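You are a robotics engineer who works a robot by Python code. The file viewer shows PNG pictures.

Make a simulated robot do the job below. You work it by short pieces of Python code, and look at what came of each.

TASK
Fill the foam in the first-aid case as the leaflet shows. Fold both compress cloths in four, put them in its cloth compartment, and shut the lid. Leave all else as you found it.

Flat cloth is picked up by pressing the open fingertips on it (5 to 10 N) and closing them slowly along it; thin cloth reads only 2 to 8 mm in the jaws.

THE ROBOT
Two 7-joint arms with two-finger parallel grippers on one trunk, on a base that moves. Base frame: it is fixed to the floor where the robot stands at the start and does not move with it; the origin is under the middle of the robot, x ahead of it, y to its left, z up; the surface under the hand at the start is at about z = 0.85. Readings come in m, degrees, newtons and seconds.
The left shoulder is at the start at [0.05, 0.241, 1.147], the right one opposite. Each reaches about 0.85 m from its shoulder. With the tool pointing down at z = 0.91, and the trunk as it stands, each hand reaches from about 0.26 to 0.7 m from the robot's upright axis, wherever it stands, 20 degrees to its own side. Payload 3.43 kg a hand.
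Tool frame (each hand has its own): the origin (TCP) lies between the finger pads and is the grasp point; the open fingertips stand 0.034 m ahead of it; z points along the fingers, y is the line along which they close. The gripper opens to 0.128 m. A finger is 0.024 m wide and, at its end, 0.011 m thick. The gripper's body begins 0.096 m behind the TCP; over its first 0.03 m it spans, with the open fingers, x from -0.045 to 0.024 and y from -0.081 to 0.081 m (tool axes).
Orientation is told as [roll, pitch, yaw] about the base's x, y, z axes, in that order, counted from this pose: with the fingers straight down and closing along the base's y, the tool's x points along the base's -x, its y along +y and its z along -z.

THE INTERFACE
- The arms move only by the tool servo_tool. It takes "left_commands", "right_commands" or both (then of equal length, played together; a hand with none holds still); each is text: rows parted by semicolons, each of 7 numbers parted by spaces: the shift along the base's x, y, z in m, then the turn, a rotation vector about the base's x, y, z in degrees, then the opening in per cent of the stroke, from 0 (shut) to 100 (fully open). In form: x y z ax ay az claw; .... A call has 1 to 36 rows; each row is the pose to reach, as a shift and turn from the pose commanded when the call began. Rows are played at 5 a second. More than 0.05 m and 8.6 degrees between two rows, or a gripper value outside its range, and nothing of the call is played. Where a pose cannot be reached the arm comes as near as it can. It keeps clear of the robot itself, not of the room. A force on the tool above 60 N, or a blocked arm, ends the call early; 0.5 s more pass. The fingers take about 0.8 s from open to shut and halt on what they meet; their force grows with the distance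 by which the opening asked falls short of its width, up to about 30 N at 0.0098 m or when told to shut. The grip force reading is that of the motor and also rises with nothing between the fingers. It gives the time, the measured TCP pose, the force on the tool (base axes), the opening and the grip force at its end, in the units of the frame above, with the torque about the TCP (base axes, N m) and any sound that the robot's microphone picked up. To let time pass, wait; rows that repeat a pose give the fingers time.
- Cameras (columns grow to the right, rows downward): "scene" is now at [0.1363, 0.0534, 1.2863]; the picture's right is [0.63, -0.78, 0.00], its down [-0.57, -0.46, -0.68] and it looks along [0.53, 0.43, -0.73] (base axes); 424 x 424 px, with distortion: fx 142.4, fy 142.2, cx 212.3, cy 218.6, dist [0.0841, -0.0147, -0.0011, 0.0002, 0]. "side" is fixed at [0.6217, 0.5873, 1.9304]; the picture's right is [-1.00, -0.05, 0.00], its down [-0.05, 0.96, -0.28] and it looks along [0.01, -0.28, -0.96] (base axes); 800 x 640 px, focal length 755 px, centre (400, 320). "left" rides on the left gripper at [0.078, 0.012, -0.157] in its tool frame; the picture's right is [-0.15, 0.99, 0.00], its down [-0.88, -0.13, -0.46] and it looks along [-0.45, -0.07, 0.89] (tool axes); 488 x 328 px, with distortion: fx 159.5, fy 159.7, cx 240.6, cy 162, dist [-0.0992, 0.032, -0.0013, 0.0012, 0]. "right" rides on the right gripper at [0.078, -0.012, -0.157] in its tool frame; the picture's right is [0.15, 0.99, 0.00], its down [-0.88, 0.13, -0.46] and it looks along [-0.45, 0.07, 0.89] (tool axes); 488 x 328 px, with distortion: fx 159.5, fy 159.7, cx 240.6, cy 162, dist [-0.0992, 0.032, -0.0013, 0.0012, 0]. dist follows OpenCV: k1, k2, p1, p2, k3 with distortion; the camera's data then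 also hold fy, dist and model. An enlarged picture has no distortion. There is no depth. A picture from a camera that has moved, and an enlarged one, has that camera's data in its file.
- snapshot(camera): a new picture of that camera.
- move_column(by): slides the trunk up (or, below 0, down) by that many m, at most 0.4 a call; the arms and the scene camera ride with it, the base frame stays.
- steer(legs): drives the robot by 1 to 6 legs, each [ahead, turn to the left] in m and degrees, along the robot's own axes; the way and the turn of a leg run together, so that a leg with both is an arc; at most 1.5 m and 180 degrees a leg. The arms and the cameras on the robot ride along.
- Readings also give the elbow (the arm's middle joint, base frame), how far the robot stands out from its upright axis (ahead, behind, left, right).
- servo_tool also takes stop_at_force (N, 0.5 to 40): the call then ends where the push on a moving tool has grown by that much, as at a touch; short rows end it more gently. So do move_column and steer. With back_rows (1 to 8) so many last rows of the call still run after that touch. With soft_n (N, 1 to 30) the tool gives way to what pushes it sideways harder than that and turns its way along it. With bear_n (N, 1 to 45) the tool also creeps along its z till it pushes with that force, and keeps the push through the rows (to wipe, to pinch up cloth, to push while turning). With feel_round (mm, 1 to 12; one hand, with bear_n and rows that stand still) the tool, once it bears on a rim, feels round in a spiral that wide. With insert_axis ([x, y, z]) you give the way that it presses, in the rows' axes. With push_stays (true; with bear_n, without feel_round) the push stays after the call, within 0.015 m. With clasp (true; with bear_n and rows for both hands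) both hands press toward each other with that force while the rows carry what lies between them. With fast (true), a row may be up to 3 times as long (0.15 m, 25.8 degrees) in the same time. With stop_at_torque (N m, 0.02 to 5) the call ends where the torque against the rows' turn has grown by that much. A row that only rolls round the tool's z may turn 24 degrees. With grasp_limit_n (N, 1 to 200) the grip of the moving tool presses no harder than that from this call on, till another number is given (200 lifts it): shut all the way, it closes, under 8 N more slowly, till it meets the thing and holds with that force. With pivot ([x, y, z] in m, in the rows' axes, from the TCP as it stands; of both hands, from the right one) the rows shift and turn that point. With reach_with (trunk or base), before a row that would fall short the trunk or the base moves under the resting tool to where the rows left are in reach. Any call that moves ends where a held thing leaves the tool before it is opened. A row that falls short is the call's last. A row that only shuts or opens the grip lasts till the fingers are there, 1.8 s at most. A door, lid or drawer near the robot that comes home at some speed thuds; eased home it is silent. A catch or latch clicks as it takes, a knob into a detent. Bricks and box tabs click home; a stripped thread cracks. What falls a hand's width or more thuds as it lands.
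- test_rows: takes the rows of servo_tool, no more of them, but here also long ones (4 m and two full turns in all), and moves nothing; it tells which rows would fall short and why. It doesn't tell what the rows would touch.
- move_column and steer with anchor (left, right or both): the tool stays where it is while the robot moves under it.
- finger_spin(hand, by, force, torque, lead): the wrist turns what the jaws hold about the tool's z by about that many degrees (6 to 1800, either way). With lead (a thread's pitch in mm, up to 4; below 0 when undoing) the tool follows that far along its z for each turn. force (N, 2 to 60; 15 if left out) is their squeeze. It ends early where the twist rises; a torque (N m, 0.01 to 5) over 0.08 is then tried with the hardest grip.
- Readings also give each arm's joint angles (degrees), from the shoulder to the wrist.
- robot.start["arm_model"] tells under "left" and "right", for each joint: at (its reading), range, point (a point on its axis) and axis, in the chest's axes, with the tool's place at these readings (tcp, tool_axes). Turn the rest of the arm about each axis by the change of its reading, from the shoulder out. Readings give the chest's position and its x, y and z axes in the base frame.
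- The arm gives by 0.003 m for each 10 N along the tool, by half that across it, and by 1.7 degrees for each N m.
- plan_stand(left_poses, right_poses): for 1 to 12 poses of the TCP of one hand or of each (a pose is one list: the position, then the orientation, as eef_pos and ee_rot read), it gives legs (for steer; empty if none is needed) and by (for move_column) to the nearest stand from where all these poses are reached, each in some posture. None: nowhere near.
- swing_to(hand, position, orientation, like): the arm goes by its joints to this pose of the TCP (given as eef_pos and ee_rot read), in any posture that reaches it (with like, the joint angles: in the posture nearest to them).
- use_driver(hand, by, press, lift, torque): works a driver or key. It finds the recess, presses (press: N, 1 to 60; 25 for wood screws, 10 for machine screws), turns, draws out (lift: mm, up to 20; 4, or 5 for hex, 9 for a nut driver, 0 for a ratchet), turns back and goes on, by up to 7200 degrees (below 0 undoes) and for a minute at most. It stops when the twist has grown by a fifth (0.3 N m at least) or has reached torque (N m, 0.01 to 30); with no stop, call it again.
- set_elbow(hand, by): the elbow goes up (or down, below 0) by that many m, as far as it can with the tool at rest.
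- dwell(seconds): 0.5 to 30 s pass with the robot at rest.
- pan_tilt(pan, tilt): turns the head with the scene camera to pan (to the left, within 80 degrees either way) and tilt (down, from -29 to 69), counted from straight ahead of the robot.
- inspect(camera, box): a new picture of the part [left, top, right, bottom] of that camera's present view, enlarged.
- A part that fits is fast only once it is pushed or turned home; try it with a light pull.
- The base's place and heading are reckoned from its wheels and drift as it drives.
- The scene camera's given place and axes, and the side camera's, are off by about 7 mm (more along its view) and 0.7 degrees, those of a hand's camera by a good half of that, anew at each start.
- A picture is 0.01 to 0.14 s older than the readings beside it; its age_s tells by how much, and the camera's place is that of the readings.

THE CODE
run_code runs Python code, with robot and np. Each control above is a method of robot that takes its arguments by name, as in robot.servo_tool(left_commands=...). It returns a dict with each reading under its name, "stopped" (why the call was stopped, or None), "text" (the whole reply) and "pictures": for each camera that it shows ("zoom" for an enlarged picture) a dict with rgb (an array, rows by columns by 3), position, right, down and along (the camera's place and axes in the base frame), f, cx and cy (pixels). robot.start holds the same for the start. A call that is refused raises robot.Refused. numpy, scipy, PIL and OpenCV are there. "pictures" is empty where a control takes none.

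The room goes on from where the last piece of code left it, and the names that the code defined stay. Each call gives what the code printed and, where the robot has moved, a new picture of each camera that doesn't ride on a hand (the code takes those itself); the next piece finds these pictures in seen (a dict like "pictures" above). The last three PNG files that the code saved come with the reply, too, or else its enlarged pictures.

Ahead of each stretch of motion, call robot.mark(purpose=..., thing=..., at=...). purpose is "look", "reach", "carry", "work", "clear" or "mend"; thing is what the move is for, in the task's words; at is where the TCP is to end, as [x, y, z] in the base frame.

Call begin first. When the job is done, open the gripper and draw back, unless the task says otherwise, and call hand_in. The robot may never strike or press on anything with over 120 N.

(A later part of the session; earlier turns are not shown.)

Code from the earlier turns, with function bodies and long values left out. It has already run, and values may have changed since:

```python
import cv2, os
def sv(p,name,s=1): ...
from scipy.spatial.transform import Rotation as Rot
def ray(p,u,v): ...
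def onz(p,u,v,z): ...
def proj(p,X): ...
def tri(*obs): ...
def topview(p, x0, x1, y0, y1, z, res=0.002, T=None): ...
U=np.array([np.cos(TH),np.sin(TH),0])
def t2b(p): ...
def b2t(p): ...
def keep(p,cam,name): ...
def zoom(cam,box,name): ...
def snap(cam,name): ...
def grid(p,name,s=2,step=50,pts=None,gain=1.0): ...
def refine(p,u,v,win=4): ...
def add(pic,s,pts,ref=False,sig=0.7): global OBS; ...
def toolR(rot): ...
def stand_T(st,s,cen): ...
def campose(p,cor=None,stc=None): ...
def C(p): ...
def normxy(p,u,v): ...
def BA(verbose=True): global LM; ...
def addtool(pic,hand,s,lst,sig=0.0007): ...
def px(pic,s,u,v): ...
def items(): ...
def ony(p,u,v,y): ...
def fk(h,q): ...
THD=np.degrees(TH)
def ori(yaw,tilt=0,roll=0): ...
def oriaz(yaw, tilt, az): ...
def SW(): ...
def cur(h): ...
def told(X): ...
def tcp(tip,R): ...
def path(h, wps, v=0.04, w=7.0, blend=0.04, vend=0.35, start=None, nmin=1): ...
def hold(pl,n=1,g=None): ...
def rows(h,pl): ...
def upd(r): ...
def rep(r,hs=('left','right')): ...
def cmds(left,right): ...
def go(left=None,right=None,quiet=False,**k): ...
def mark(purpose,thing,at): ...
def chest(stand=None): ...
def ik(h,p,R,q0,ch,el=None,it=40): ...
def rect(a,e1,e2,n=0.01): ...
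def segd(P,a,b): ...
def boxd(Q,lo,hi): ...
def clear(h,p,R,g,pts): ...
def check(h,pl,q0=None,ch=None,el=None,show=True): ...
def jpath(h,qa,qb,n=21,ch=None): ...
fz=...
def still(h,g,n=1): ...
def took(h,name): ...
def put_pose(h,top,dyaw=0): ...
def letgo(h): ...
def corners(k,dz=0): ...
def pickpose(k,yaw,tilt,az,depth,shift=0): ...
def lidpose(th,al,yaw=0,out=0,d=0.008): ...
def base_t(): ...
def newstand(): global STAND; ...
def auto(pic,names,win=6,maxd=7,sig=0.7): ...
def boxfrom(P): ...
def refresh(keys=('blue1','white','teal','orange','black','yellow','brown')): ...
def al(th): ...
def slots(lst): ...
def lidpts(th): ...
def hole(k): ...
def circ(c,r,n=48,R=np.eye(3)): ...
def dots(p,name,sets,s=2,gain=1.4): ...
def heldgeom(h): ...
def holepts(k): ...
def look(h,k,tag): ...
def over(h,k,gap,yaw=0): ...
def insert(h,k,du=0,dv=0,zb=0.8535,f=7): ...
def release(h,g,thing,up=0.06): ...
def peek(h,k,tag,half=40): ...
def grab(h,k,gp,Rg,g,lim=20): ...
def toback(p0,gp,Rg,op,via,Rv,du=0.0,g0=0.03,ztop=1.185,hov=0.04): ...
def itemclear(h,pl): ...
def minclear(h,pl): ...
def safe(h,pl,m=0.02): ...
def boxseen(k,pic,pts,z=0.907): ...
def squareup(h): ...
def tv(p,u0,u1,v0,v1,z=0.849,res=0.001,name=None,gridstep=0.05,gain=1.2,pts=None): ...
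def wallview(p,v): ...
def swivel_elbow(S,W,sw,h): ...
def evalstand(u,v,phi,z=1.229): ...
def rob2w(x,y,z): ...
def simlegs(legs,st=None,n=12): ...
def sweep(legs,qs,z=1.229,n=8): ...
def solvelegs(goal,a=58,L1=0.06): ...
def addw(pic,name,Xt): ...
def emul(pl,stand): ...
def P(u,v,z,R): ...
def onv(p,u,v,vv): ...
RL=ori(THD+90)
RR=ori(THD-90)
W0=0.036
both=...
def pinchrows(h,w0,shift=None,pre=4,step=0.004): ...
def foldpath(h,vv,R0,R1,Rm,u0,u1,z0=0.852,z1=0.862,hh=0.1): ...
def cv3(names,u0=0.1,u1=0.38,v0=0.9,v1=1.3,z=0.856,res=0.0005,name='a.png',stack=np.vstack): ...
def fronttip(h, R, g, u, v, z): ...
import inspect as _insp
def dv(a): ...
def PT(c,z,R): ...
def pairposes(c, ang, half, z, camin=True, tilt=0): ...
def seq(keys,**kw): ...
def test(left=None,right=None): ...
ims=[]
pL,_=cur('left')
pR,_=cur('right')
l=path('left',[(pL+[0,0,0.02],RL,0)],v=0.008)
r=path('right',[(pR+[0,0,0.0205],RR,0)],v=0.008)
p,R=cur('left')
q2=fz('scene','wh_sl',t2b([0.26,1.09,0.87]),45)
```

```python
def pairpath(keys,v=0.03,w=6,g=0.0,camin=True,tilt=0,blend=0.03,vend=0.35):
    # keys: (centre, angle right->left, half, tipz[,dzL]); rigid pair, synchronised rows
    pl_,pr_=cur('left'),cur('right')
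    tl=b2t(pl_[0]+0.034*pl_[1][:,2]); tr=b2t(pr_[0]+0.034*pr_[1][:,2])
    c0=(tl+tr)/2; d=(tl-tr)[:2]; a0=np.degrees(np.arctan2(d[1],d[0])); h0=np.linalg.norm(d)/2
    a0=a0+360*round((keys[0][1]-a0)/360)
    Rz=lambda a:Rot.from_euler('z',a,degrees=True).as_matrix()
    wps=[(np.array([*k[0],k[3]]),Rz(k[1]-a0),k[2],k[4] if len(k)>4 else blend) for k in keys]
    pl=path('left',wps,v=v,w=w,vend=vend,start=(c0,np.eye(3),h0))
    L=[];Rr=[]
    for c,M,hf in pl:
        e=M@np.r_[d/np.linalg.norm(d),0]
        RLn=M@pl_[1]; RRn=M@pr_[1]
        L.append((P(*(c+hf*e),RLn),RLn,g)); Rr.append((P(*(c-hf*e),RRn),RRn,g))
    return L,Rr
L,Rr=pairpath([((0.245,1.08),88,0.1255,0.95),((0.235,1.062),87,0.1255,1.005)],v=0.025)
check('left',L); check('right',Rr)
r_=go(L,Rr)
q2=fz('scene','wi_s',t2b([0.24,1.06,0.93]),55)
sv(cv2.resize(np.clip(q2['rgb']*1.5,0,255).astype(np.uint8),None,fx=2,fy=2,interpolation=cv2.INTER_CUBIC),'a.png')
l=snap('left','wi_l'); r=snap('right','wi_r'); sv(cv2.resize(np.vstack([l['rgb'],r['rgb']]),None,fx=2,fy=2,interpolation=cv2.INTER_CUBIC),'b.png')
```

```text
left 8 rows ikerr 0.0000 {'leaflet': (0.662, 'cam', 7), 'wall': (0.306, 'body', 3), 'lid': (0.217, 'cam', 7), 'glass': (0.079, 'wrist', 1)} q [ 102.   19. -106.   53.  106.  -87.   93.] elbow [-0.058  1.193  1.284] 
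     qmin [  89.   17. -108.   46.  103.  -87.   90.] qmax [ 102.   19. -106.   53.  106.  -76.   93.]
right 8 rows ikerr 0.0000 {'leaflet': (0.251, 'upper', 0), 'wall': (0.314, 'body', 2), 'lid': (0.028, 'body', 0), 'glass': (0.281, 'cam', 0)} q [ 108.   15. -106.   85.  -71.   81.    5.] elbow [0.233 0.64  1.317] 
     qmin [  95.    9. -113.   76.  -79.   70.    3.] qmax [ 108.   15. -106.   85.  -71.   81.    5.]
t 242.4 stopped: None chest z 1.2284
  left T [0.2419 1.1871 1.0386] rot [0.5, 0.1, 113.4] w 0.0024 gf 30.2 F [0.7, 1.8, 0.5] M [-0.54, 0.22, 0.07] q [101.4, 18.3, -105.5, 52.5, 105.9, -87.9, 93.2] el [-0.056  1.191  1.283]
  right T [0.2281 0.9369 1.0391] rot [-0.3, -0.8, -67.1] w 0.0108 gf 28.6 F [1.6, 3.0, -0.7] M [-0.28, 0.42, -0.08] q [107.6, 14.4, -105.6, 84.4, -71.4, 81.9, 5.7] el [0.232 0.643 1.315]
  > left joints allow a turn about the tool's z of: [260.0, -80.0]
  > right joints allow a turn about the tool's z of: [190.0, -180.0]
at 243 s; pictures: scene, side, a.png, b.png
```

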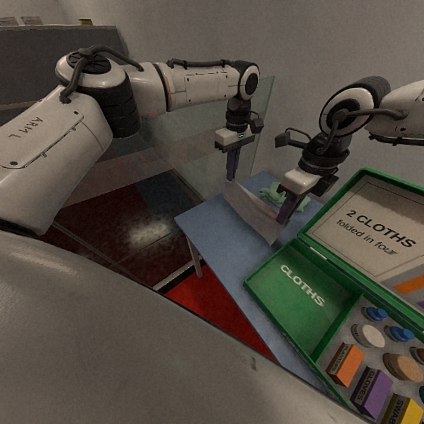

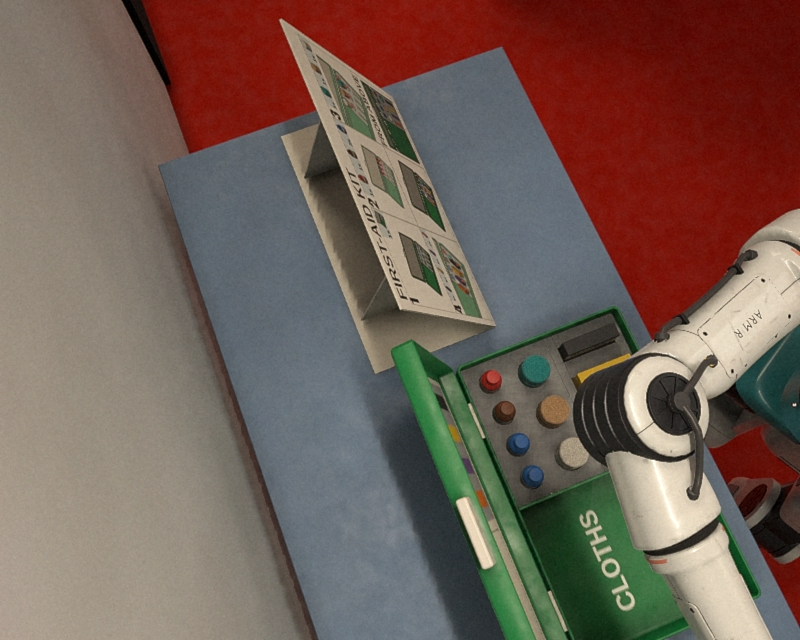

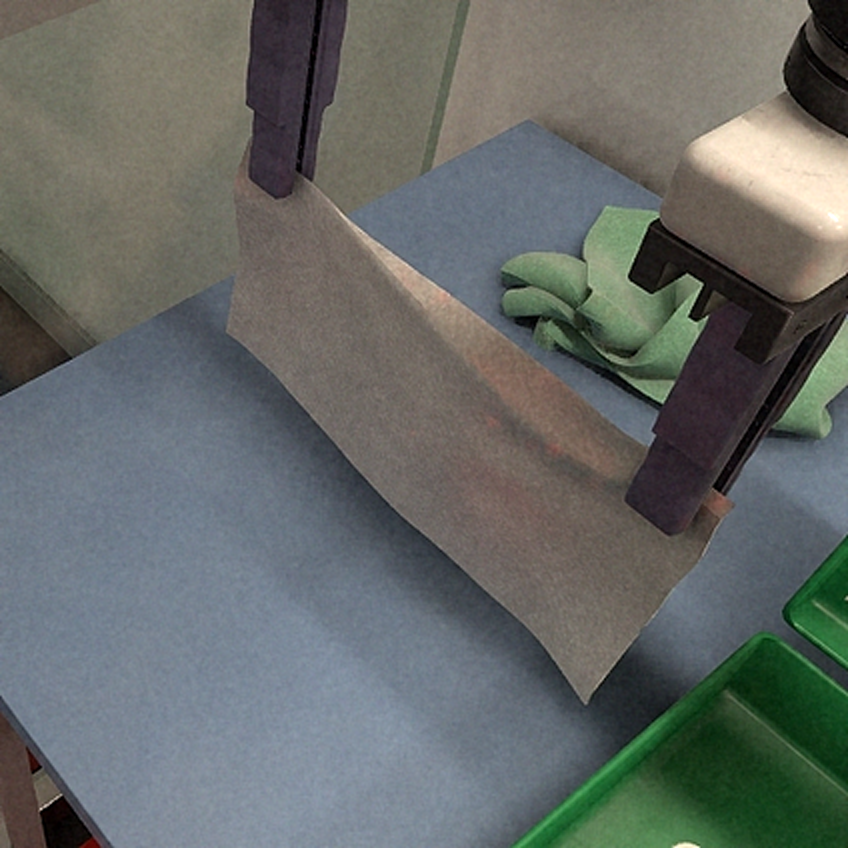

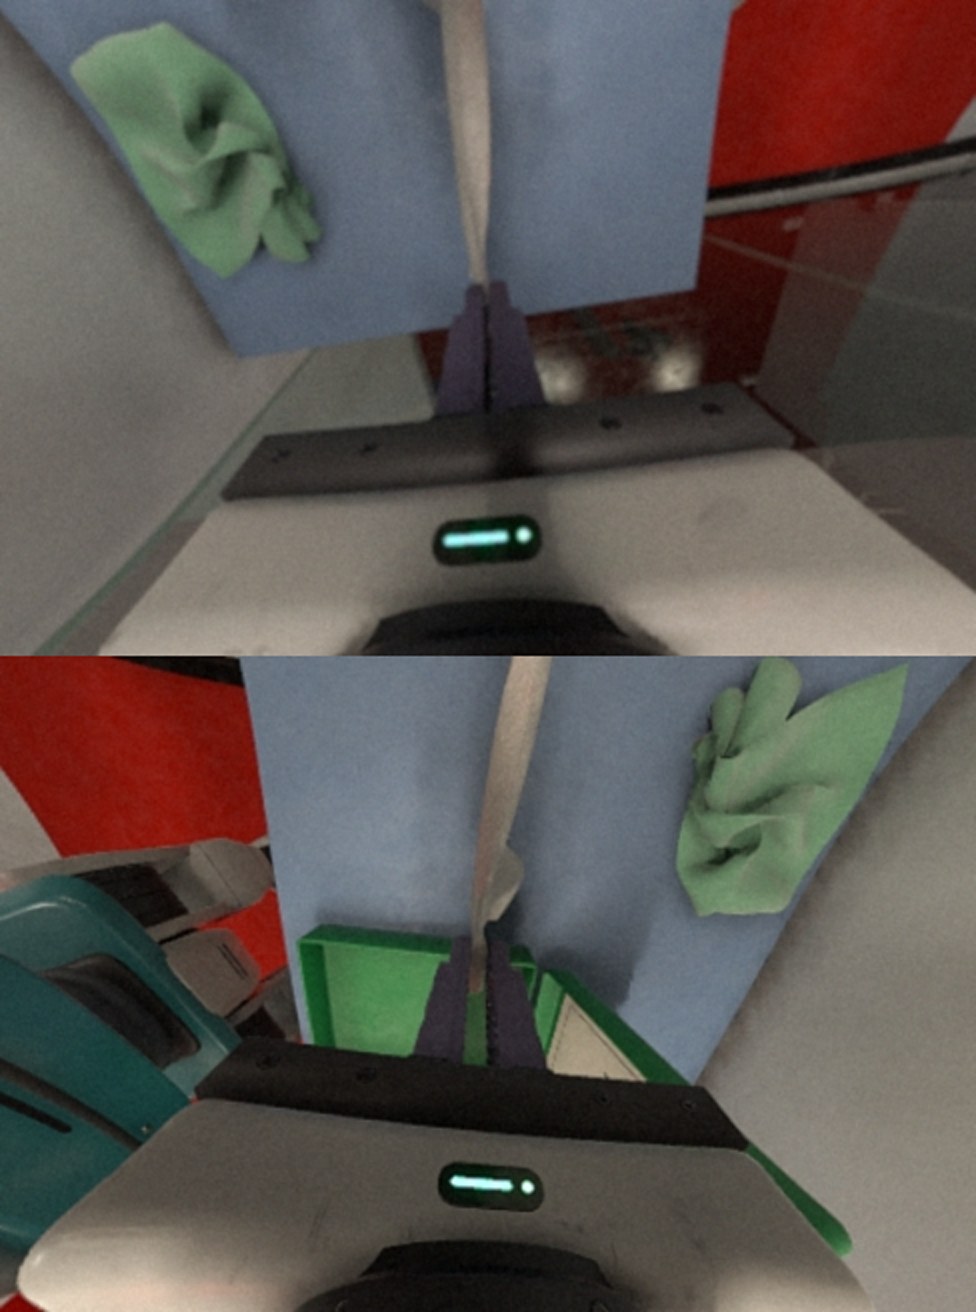

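```python
q1=zoom('right',[190,60,310,160],'wj_r'); q2=zoom('left',[170,0,300,100],'wj_l')
sv(np.vstack([cv2.resize(np.clip(q['rgb']*1.5,0,255).astype(np.uint8),(900,int(900*q['rgb'].shape[0]/q['rgb'].shape[1])),interpolation=cv2.INTER_CUBIC) for q in(q1,q2)]),'a.png')
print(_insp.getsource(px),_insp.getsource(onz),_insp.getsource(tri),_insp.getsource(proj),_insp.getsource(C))
```

```text
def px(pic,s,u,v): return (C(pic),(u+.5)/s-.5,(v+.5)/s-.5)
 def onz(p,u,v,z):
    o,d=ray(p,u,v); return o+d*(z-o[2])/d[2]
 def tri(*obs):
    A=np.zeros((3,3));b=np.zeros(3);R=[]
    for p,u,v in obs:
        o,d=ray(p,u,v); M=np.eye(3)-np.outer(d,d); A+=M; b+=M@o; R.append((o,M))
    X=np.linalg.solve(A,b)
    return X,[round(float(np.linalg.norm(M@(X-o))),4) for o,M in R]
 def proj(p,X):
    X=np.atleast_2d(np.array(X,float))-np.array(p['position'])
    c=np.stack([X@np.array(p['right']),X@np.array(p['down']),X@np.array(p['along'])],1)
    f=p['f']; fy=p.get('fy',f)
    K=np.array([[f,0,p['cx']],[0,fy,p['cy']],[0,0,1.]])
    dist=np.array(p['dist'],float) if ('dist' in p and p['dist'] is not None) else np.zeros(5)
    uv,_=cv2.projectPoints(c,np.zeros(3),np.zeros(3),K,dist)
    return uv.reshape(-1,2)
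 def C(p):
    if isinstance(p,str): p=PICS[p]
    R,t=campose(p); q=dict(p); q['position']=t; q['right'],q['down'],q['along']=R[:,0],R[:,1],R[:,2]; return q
at 243 s; pictures: a.png
```

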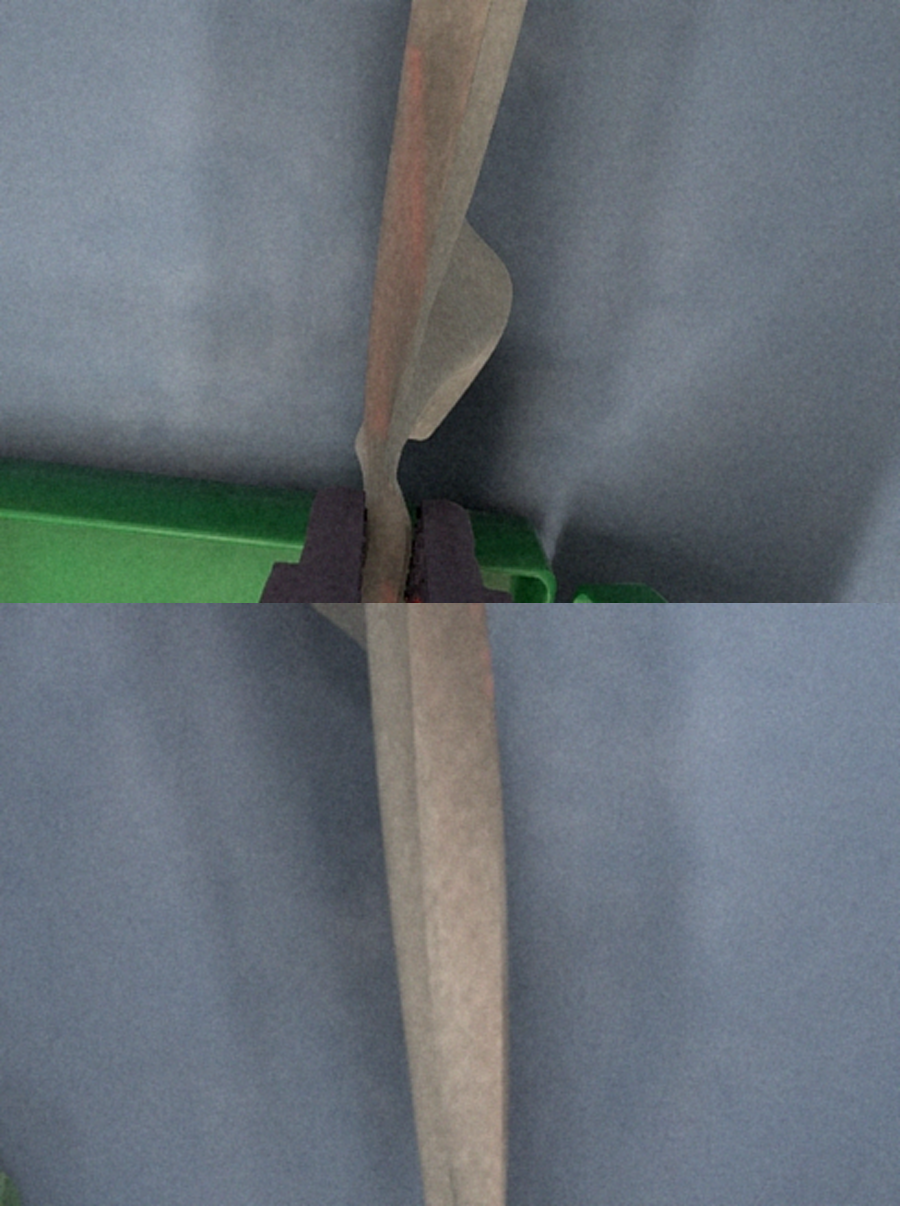

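```python
L,Rr=pairpath([((0.205,1.063),87,0.1255,0.985),((0.09,1.064),87,0.1255,0.872,0.02),((0.068,1.064),87,0.1255,0.861)],v=0.025)
check('left',L); check('right',Rr); test(L,Rr)
mark('mend','white compress cloth',L[-1][0])
r_=go(L,Rr)
q2=fz('scene','wk_s',t2b([0.13,1.06,0.86]),65)
sv(cv2.resize(np.clip(q2['rgb']*1.5,0,255).astype(np.uint8),None,fx=2,fy=2,interpolation=cv2.INTER_CUBIC),'a.png')
l=snap('left','wk_l'); r=snap('right','wk_r')
cv3(['wk_l','wk_r'],u0=0.0,u1=0.28,v0=0.88,v1=1.26,z=0.853,res=0.0005,name='c.png')
```

```text
left 11 rows ikerr 0.0000 {'leaflet': (0.663, 'cam', 0), 'wall': (0.32, 'body', 0), 'lid': (0.22, 'cam', 0), 'glass': (0.012, 'upper', 10)} q [  96.   48. -116.  100.   91.  -69.  112.] elbow [-0.188  1.279  1.242] 
     qmin [  96.   21. -116.   57.   91.  -87.   95.] qmax [ 102.   48. -106.  100.  106.  -69.  112.]
right 11 rows ikerr 0.0000 {'leaflet': (0.264, 'upper', 0), 'wall': (0.333, 'upper', 1), 'lid': (0.068, 'body', 0), 'glass': (0.297, 'cam', 5)} q [  97.    1. -115.  102.  -87.   65.   39.] elbow [0.212 0.715 1.26 ] 
     qmin [  97.    1. -115.   86.  -87.   65.    7.] qmax [ 107.   14. -106.  102.  -72.   81.   39.]
every row is in reach
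t 245.9 stopped: None chest z 1.2285
  left T [0.0751 1.189  0.8951] rot [0.5, 0.0, 113.3] w 0.0024 gf 30.1 F [1.1, 0.8, 0.9] M [-0.24, 0.28, -0.04] q [96.0, 47.8, -116.1, 99.6, 90.7, -68.5, 111.5] el [-0.188  1.278  1.243]
  right T [0.0614 0.9388 0.8951] rot [0.0, -0.4, -67.1] w 0.0108 gf 28.3 F [1.2, 0.2, 1.6] M [0.22, 0.34, -0.15] q [97.7, 0.5, -115.0, 102.7, -87.2, 64.4, 39.3] el [0.212 0.715 1.262]
  > left joints allow a turn about the tool's z of: [280.0, -60.0]
  > right joints allow a turn about the tool's z of: [130.0, -210.0]
at 246 s; pictures: scene, side, a.png, c.png
```

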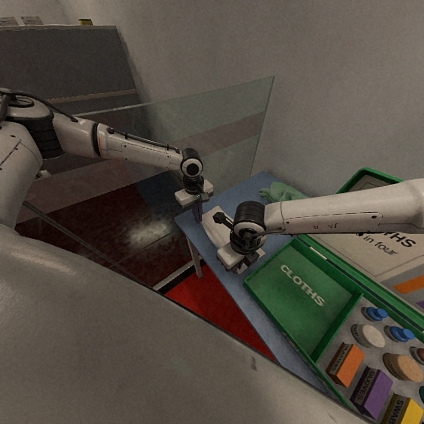

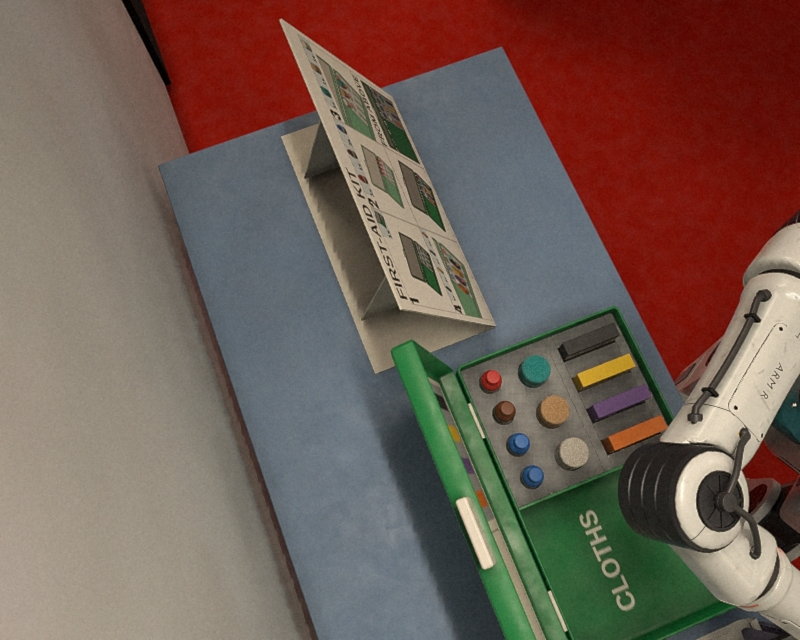

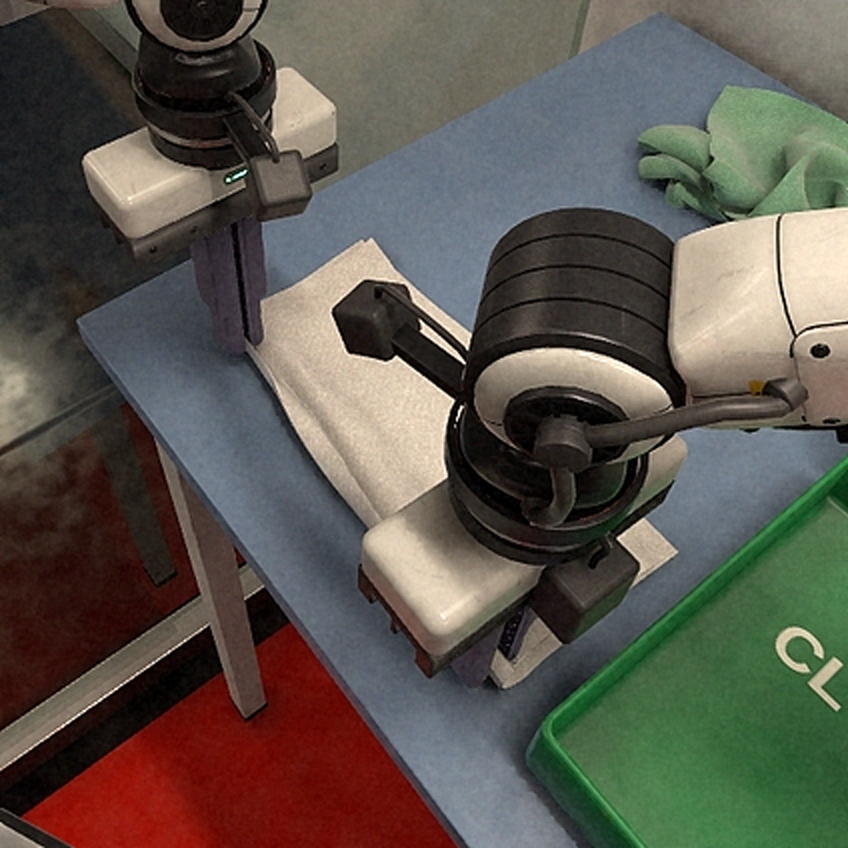

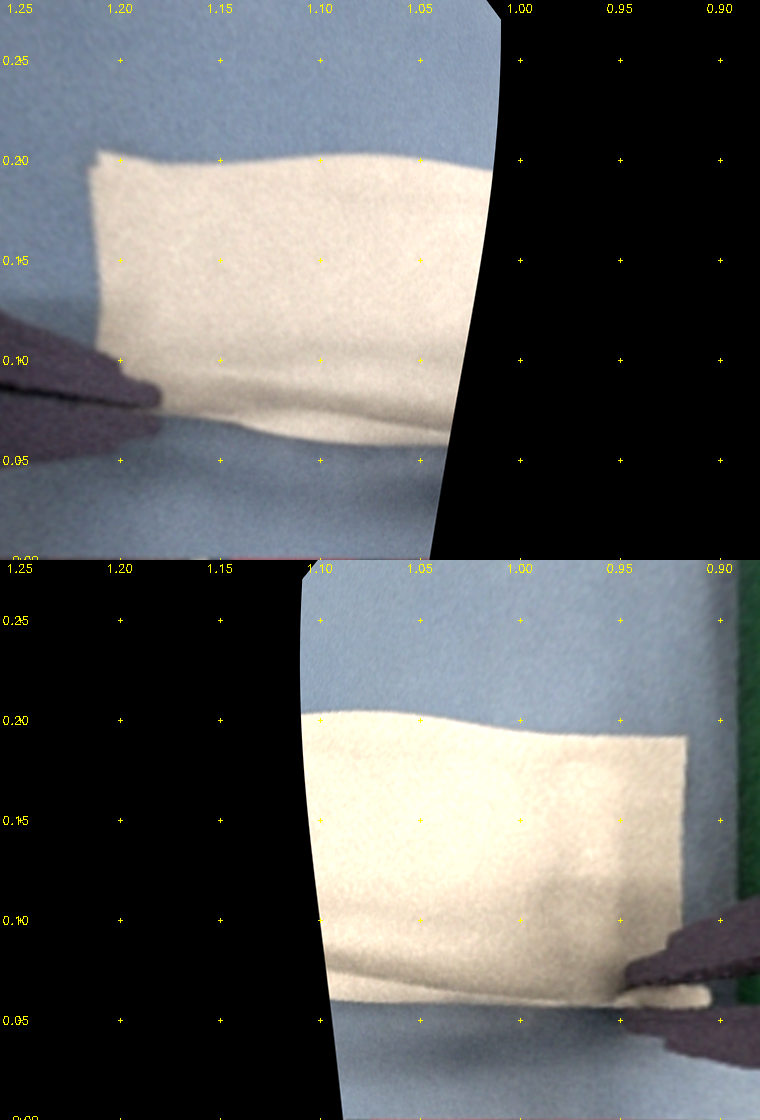

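```python
q1=fz('right','wl_r',t2b([0.15,0.99,0.853]),70); q2=fz('left','wl_l',t2b([0.15,1.14,0.853]),70)
def show(qs,name,W=900,gain=1.3): sv(np.vstack([cv2.resize(np.clip(q['rgb']*gain,0,255).astype(np.uint8),(W,int(W*q['rgb'].shape[0]/q['rgb'].shape[1])),interpolation=cv2.INTER_CUBIC) for q in qs]),name)
show([q1,q2],'a.png')
```

```text
at 246 s; pictures: a.png
```

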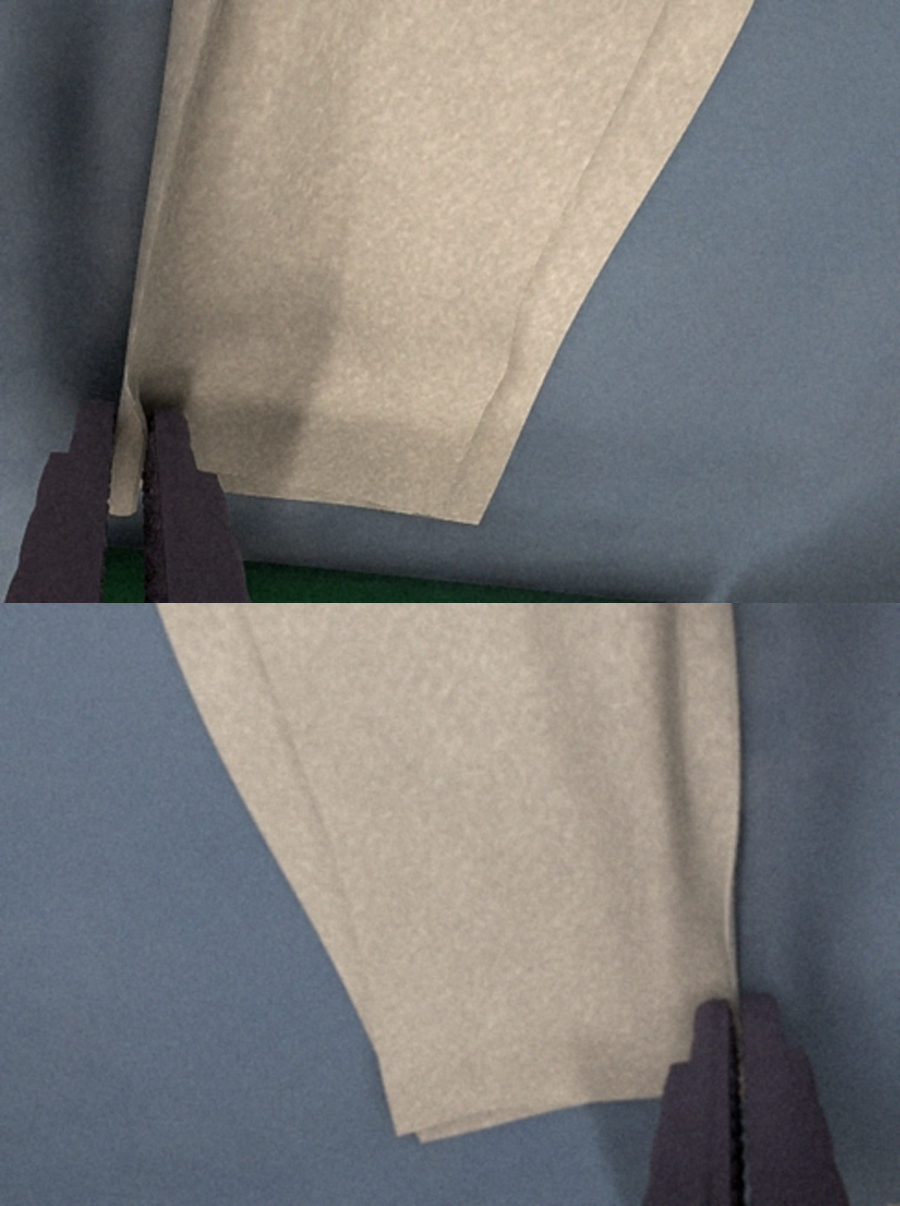

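```python
q1=fz('right','wm_r',t2b([0.18,0.935,0.853]),27); q2=fz('scene','wm_s',t2b([0.18,0.92,0.853]),18); q3=fz('scene','wm_s2',t2b([0.19,1.19,0.853]),18)
show([q1],'a.png',gain=1.4); sv(np.hstack([cv2.resize(np.clip(q['rgb']*1.4,0,255).astype(np.uint8),(600,600),interpolation=cv2.INTER_CUBIC) for q in(q2,q3)]),'b.png')
```

```text
at 246 s; pictures: a.png, b.png
```

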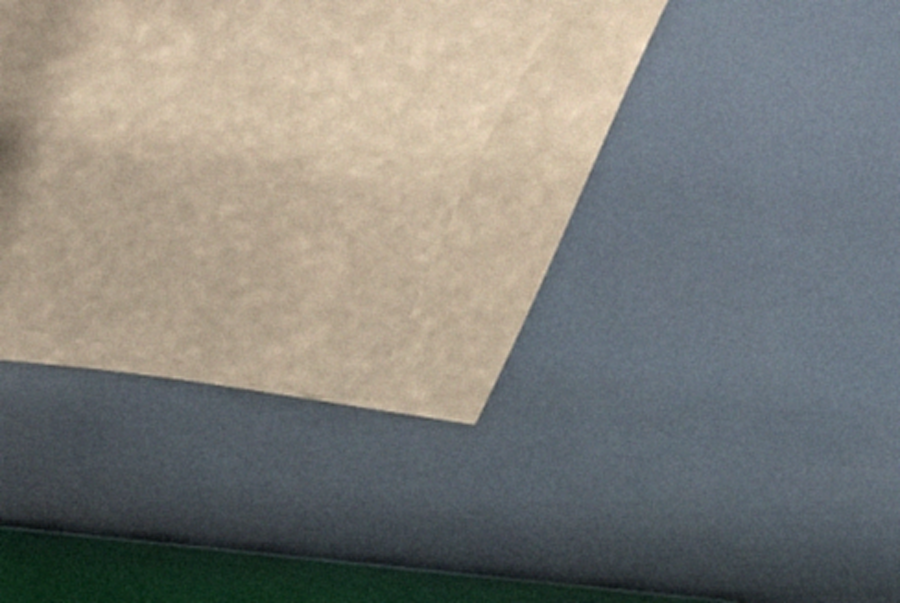

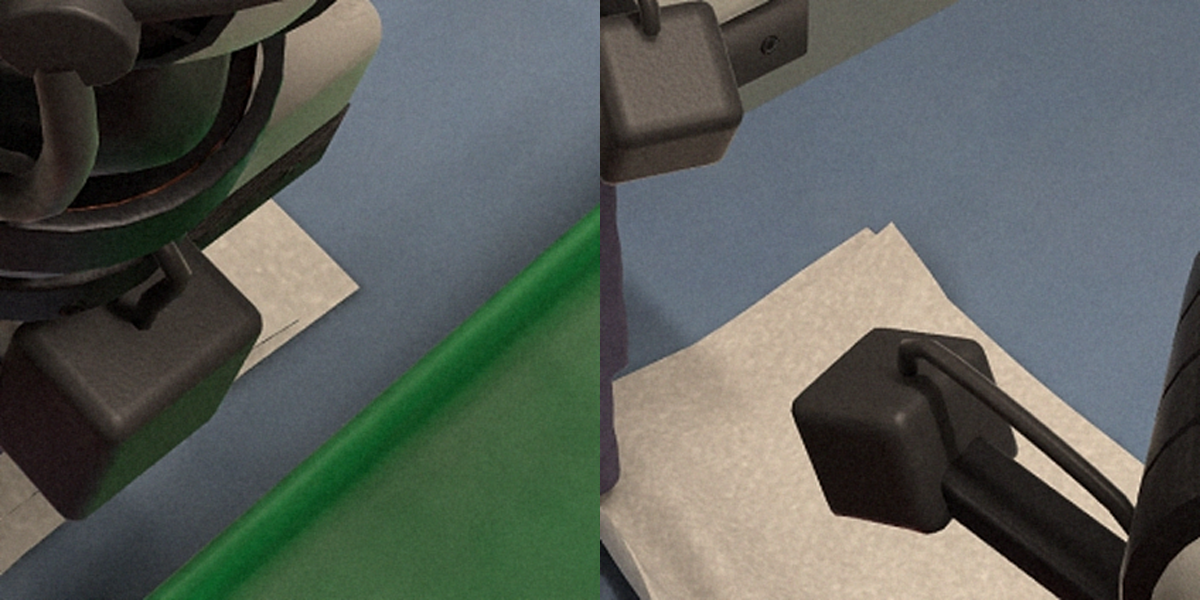

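```python
W1=0.04
pL,RL0=cur('left'); pR,RR0=cur('right'); fw=np.r_[dv(THD+177),0]
RL2=ori(THD-2); RR2=ori(THD-182)
hL=P(0.068,1.066,0.882,RL2); hR=P(0.179,1.063,0.882,RR2)
l=[(pL,RL0,0.012),(pL,RL0,0.024)]+path('left',[(pL+0.004*fw+[0,0,0.002],RL0,0.03,0.002),(pL+0.028*fw+[0,0,0.014],RL0,0.036,0.008),(P(0.055,1.15,0.91,ori(THD+55)),ori(THD+55),W1),(hL,RL2,W1)],v=0.025,w=8,start=(pL,RL0,0.024))
r=[(pR,RR0,0.018),(pR,RR0,0.028)]+path('right',[(pR+0.004*fw+[0,0,0.002],RR0,0.03,0.002),(pR+0.028*fw+[0,0,0.014],RR0,0.036,0.008),(P(0.10,0.97,0.915,ori(THD-125)),ori(THD-125),W1),(hR,RR2,W1)],v=0.025,w=8,start=(pR,RR0,0.028))
check('left',l); check('right',r); test(l,r)
n=max(len(l),len(r)); print([round(float(np.linalg.norm(a[0]-b[0])),3) for a,b in zip(hold(l,n-len(l)),hold(r,n-len(r)))])
```

```text
left 17 rows ikerr 0.0000 {'leaflet': (0.59, 'body', 16), 'wall': (0.478, 'body', 1), 'lid': (0.235, 'body', 16), 'glass': (0.008, 'upper', 3)} q [  98.   38. -114.  114.   88.  -70.   45.] elbow [-0.139  1.258  1.255] 
     qmin [  96.   38. -117.  100.   88.  -73.   45.] qmax [ 101.   53. -114.  114.   91.  -68.  112.]
right 17 rows ikerr 0.0000 {'leaflet': (0.297, 'upper', 1), 'wall': (0.335, 'cam', 16), 'lid': (0.129, 'upper', 0), 'glass': (0.216, 'body', 16)} q [  93.  -13. -114.   54.  -72.   72.   93.] elbow [0.167 0.775 1.238] 
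     qmin [  93.  -13. -115.   54.  -87.   64.   39.] qmax [ 101.    1. -111.  105.  -72.   72.   93.]
every row is in reach
[0.251, 0.251, 0.251, 0.249, 0.233, 0.218, 0.203, 0.187, 0.17, 0.153, 0.137, 0.122, 0.112, 0.106, 0.106, 0.109, 0.111]
at 246 s; pictures: scene, side
```

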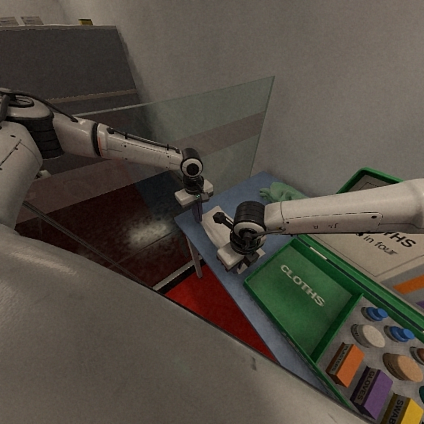

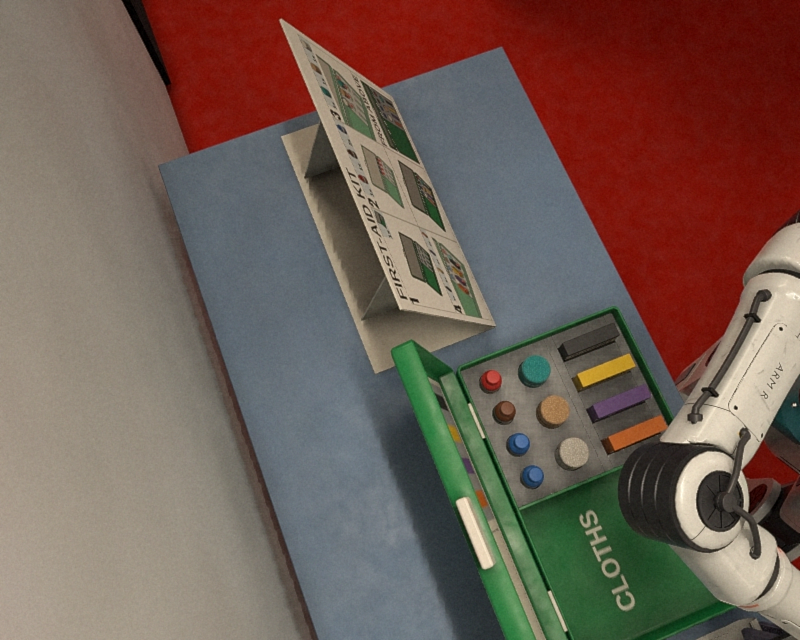

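```python
def lean(R,outw,t):
    o=np.r_[dv(THD+outw),0]; return Rot.from_rotvec(np.cross([0,0,1],o)*np.radians(t)).as_matrix()@R
RL2=lean(ori(THD-2),178,2); RR2=lean(ori(THD-182),-2,2)
hL=P(0.068,1.066,0.882,RL2); hR=P(0.179,1.063,0.882,RR2)
def handpts(p,R,g=0.04):
    pts=[]
    for lo,hi in(([-.024,-.07,-.16],[.024,.07,-.096]),([-.047,-.022,-.16],[-.02,.022,-.096]),([.03,-.035,-.215],[.105,.035,-.135]),([-.043,-.043,-.28],[.043,.043,-.16])):
        X=np.stack(np.meshgrid(*[np.linspace(a,b,5) for a,b in zip(lo,hi)]),-1).reshape(-1,3)
        if lo[2]==-.28: X=X[np.hypot(X[:,0],X[:,1])<0.05]
        pts.append(X)
    return np.vstack(pts)@R.T+p
from scipy.spatial import cKDTree
def handgap(l,r):
    n=max(len(l),len(r)); return [round(float(cKDTree(handpts(*a)).query(handpts(*b))[0].min()),3) for a,b in zip(hold(l,n-len(l)),hold(r,n-len(r)))]
l=[(pL,RL0,0.012),(pL,RL0,0.024)]+path('left',[(pL+0.004*fw+[0,0,0.002],RL0,0.03,0.002),(pL+0.026*fw+[0,0,0.014],RL0,0.036,0.008),(P(0.045,1.14,0.905,ori(THD+30)),ori(THD+30),W1),(P(0.045,1.085,0.90,RL2),RL2,W1,0.02),(hL,RL2,W1)],v=0.02,w=8,start=(pL,RL0,0.024))
r=[(pR,RR0,0.018),(pR,RR0,0.028)]+path('right',[(pR+0.004*fw+[0,0,0.002],RR0,0.03,0.002),(pR+0.026*fw+[0,0,0.014],RR0,0.036,0.008),(P(0.11,0.965,0.915,ori(THD-135)),ori(THD-135),W1),(P(0.2,1.03,0.90,RR2),RR2,W1,0.02),(hR,RR2,W1)],v=0.022,w=8,start=(pR,RR0,0.028))
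check('left',l); check('right',r); gp=handgap(l,r); print(gp)
t=robot.test_rows(**cmds(l,r))['text']; print(t[:200])
if min(gp)>=0.02 and 'every row' in t:
    mark('reach','white compress cloth',hL)
    r_=go(l,r)
    q2=fz('scene','wn_s',t2b([0.12,1.06,0.90]),75); show([q2],'a.png',gain=1.4)
    l_=snap('left','wn_l'); r_=snap('right','wn_r')
    cv3(['wn_l','wn_r'],u0=-0.02,u1=0.28,v0=0.88,v1=1.26,z=0.853,res=0.0005,name='c.png')
```

```text
left 18 rows ikerr 0.0000 {'leaflet': (0.592, 'body', 17), 'wall': (0.478, 'body', 1), 'lid': (0.239, 'body', 17), 'glass': (0.009, 'upper', 3)} q [  98.   39. -114.  116.   86.  -69.   46.] elbow [-0.146  1.261  1.255] 
     qmin [  96.   39. -117.  100.   86.  -72.   45.] qmax [ 102.   53. -114.  119.   91.  -68.  112.]
right 18 rows ikerr 0.0000 {'leaflet': (0.297, 'upper', 1), 'wall': (0.314, 'cam', 14), 'lid': (0.117, 'body', 14), 'glass': (0.216, 'body', 17)} q [  93.  -13. -114.   52.  -70.   73.   91.] elbow [0.168 0.774 1.234] 
     qmin [  93.  -13. -115.   52.  -87.   64.   39.] qmax [ 102.    2. -112.  104.  -70.   73.   92.]
[0.04, 0.04, 0.039, 0.039, 0.024, 0.013, 0.049, 0.045, 0.063, 0.042, 0.041, 0.03, 0.036, 0.056, 0.063, 0.051, 0.035, 0.026]
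every row is in reach
at 246 s; pictures: scene, side
```

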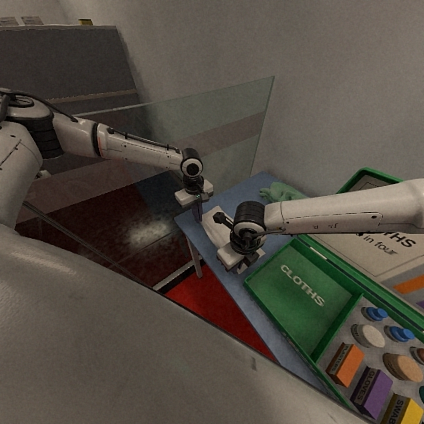

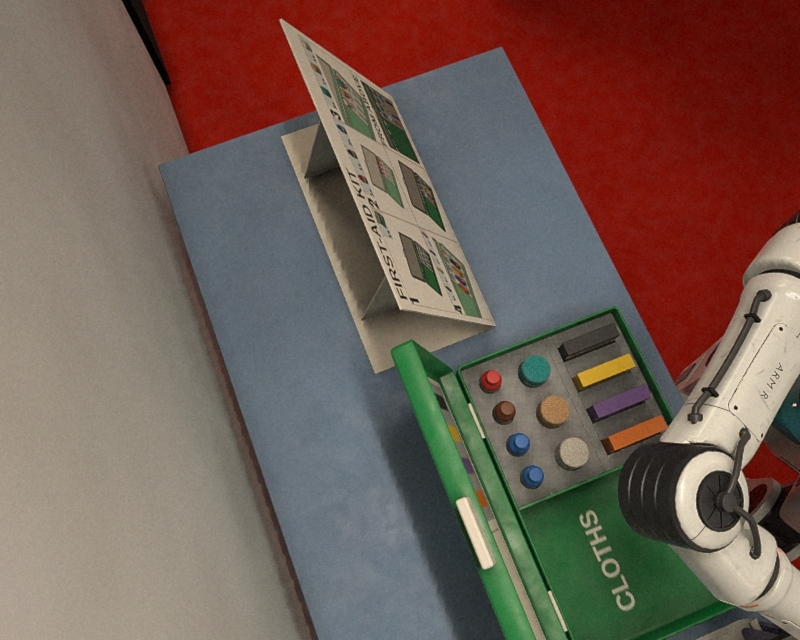

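```python
l=[(pL,RL0,0.012),(pL,RL0,0.024)]+path('left',[(pL+0.004*fw+[0,0,0.002],RL0,0.03,0.002),(pL+0.026*fw+[0,0,0.014],RL0,0.036,0.008),(P(0.048,1.185,0.895,ori(THD+65)),ori(THD+65),W1,0.01),(P(0.045,1.15,0.905,ori(THD+25)),ori(THD+25),W1),(P(0.045,1.085,0.90,RL2),RL2,W1,0.02),(hL,RL2,W1)],v=0.021,w=8,start=(pL,RL0,0.024))
r=[(pR,RR0,0.018),(pR,RR0,0.028)]+path('right',[(pR+0.004*fw+[0,0,0.002],RR0,0.03,0.002),(pR+0.026*fw+[0,0,0.014],RR0,0.036,0.008),(P(0.065,0.94,0.905,ori(THD-112)),ori(THD-112),W1,0.01),(P(0.13,0.96,0.915,ori(THD-145)),ori(THD-145),W1),(P(0.2,1.03,0.90,RR2),RR2,W1,0.02),(hR,RR2,W1)],v=0.022,w=8,start=(pR,RR0,0.028))
check('left',l); check('right',r); gp=handgap(l,r); print(gp)
t=robot.test_rows(**cmds(l,r))['text']; print(t[:200])
if min(gp)>=0.02 and 'every row' in t:
    mark('reach','white compress cloth',hL)
    r_=go(l,r)
    q2=fz('scene','wn_s',t2b([0.12,1.06,0.90]),75); show([q2],'a.png',gain=1.4)
    l_=snap('left','wn_l'); r_=snap('right','wn_r')
    cv3(['wn_l','wn_r'],u0=-0.02,u1=0.28,v0=0.88,v1=1.26,z=0.853,res=0.0005,name='c.png')
```

```text
left 18 rows ikerr 0.0000 {'leaflet': (0.592, 'body', 17), 'wall': (0.478, 'body', 1), 'lid': (0.239, 'body', 17), 'glass': (0.009, 'upper', 3)} q [  98.   39. -114.  116.   86.  -69.   46.] elbow [-0.146  1.261  1.255] 
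     qmin [  96.   39. -117.  100.   86.  -73.   45.] qmax [ 102.   54. -114.  119.   91.  -68.  112.]
right 18 rows ikerr 0.0000 {'leaflet': (0.293, 'upper', 9), 'wall': (0.313, 'cam', 14), 'lid': (0.115, 'body', 13), 'glass': (0.216, 'body', 17)} q [  93.  -13. -114.   52.  -70.   73.   91.] elbow [0.168 0.774 1.234] 
     qmin [  93.  -13. -115.   52.  -87.   64.   39.] qmax [ 103.    4. -111.  105.  -70.   73.   92.]
[0.04, 0.04, 0.04, 0.04, 0.035, 0.028, 0.057, 0.069, 0.082, 0.07, 0.066, 0.053, 0.041, 0.061, 0.065, 0.052, 0.035, 0.026]
every row is in reach
t 250.9 stopped: None chest z 1.228
  left T [0.067  1.0658 0.9165] rot [0.0, -1.8, 22.5] w 0.0383 gf 0.1 F [-0.2, 2.0, 0.5] M [-0.51, -0.11, 0.0] q [97.6, 39.5, -113.6, 115.8, 85.7, -69.3, 46.1] el [-0.146  1.262  1.253]
  right T [0.1804 1.0624 0.9159] rot [-0.2, -2.0, -157.3] w 0.0408 gf 0.1 F [2.4, 1.1, 2.1] M [-0.1, 0.27, -0.11] q [92.9, -12.7, -113.7, 52.5, -70.3, 72.5, 91.1] el [0.169 0.773 1.235]
  > left joints allow a turn about the tool's z of: [170.0, -120.0]
  > right joints allow a turn about the tool's z of: [80.0, -160.0]
at 251 s; pictures: scene, side, a.png, c.png
```

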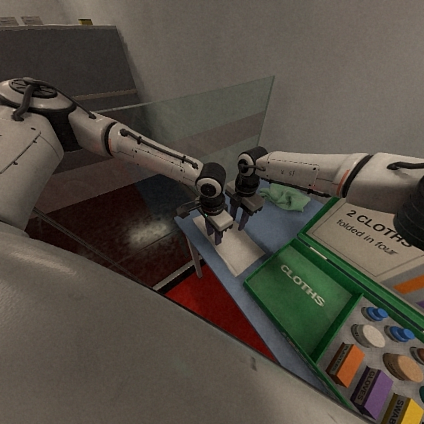

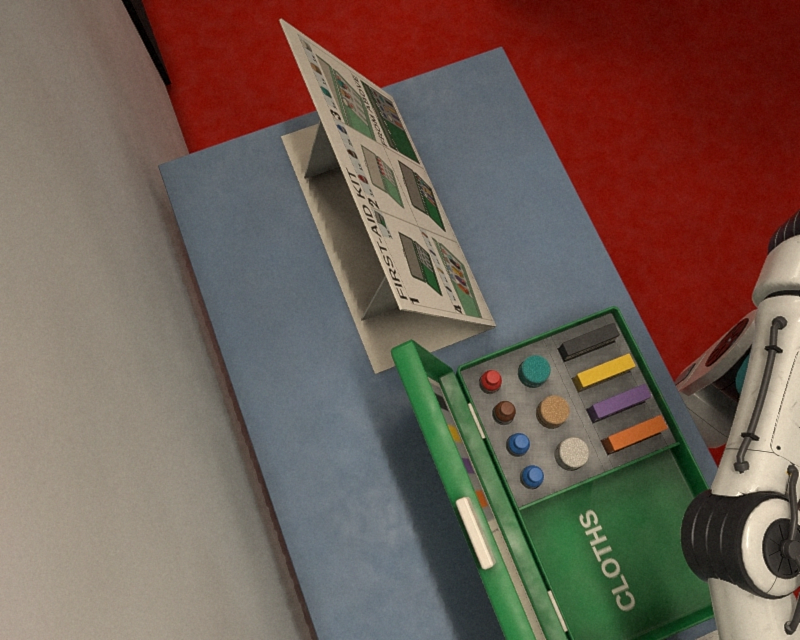

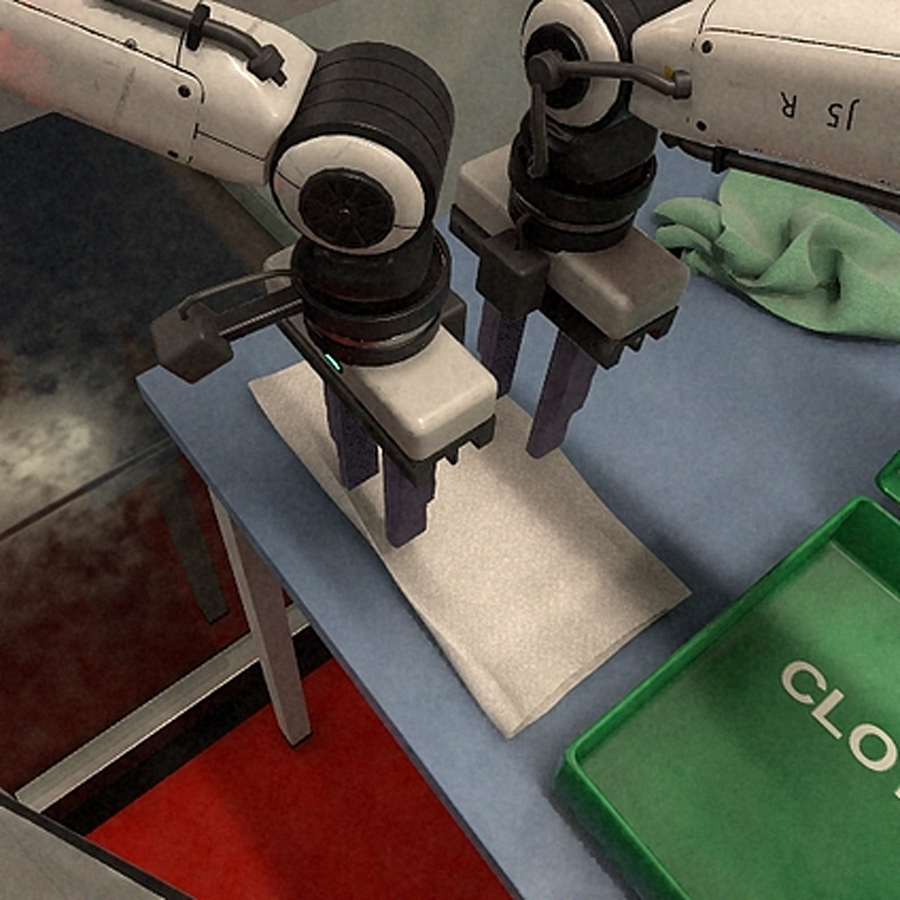

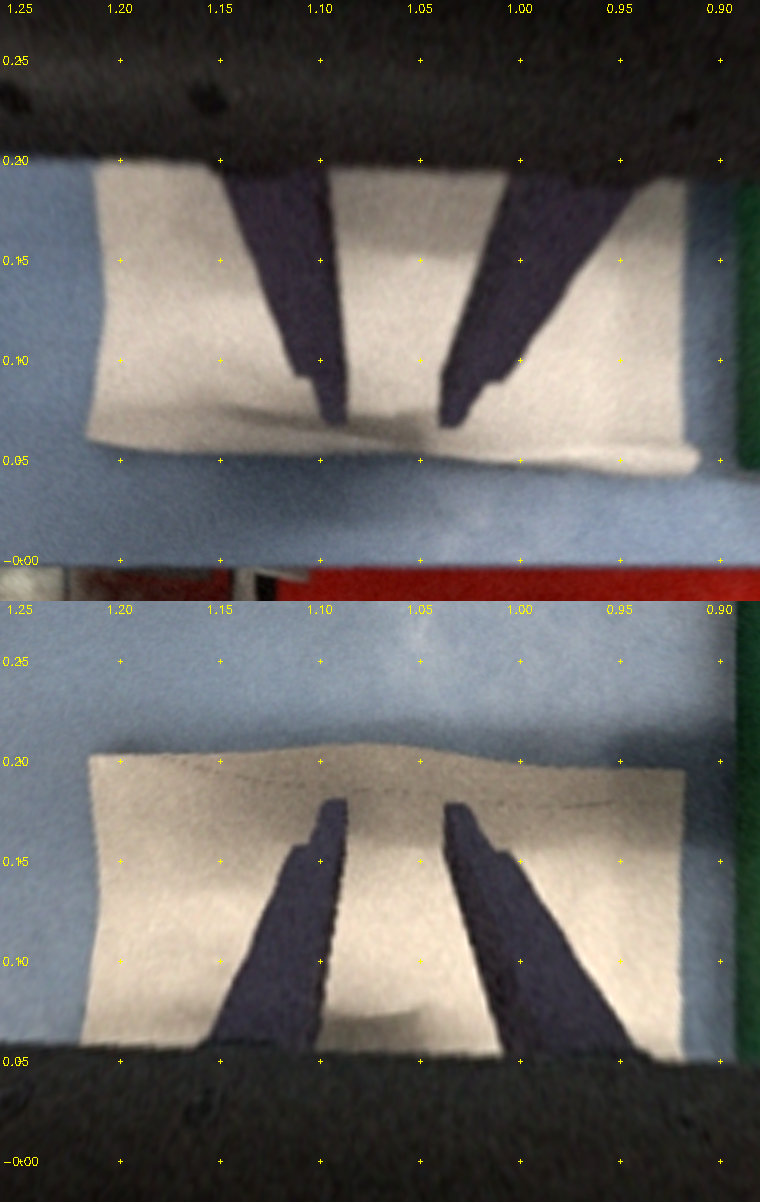

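```python
tL=P(0.066,1.0665,0.8555,RL2); tR=P(0.176,1.0648,0.855,RR2)
mark('work','white compress cloth (fold)',tL)
l=path('left',[(tL,RL2,W1)],v=0.012); r=path('right',[(tR,RR2,W1)],v=0.012)
r_=go(l,r)
r_=go(pinchrows('left',W1,pre=5),pinchrows('right',W1,pre=5),bear_n=7)
both('wo',45)
q2=fz('scene','wo_s',t2b([0.12,1.06,0.87]),55); show([q2],'a.png',gain=1.4)
```

```text
t 252.4 stopped: None chest z 1.2324
  left T [0.0648 1.067  0.8887] rot [0.0, -1.8, 22.5] w 0.0383 gf 0.1 F [0.4, 1.9, 1.2] M [-0.26, 0.14, -0.03] q [94.0, 38.8, -115.8, 114.4, 81.5, -66.3, 46.9] el [-0.142  1.26   1.241]
  right T [0.1765 1.0651 0.8885] rot [-0.2, -2.0, -157.7] w 0.0408 gf 0.0 F [1.2, 1.5, 2.8] M [-0.14, 0.15, -0.02] q [89.0, -14.5, -115.3, 49.5, -71.6, 70.3, 90.9] el [0.162 0.78  1.219]
  > left joints allow a turn about the tool's z of: [150.0, -130.0]
  > right joints allow a turn about the tool's z of: [80.0, -160.0]
t 264.0 stopped: None chest z 1.2323
  left T [0.0651 1.0664 0.887 ] rot [-0.2, -2.5, 22.6] w 0.0067 gf 30.1 F [0.1, 1.3, 7.2] M [-0.25, 0.16, -0.01] q [93.4, 39.2, -115.5, 114.7, 80.5, -65.9, 47.2] el [-0.144  1.262  1.239]
  right T [0.1765 1.0654 0.8862] rot [0.0, -1.9, -157.4] w 0.0024 gf 30.1 F [0.5, 1.4, 6.0] M [-0.08, 0.03, 0.09] q [88.6, -15.0, -115.4, 48.5, -71.8, 70.6, 90.2] el [0.161 0.782 1.216]
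  > left joints allow a turn about the tool's z of: [150.0, -130.0]
  > right joints allow a turn about the tool's z of: [80.0, -160.0]
at 264 s; pictures: scene, side, b.png, a.png
```

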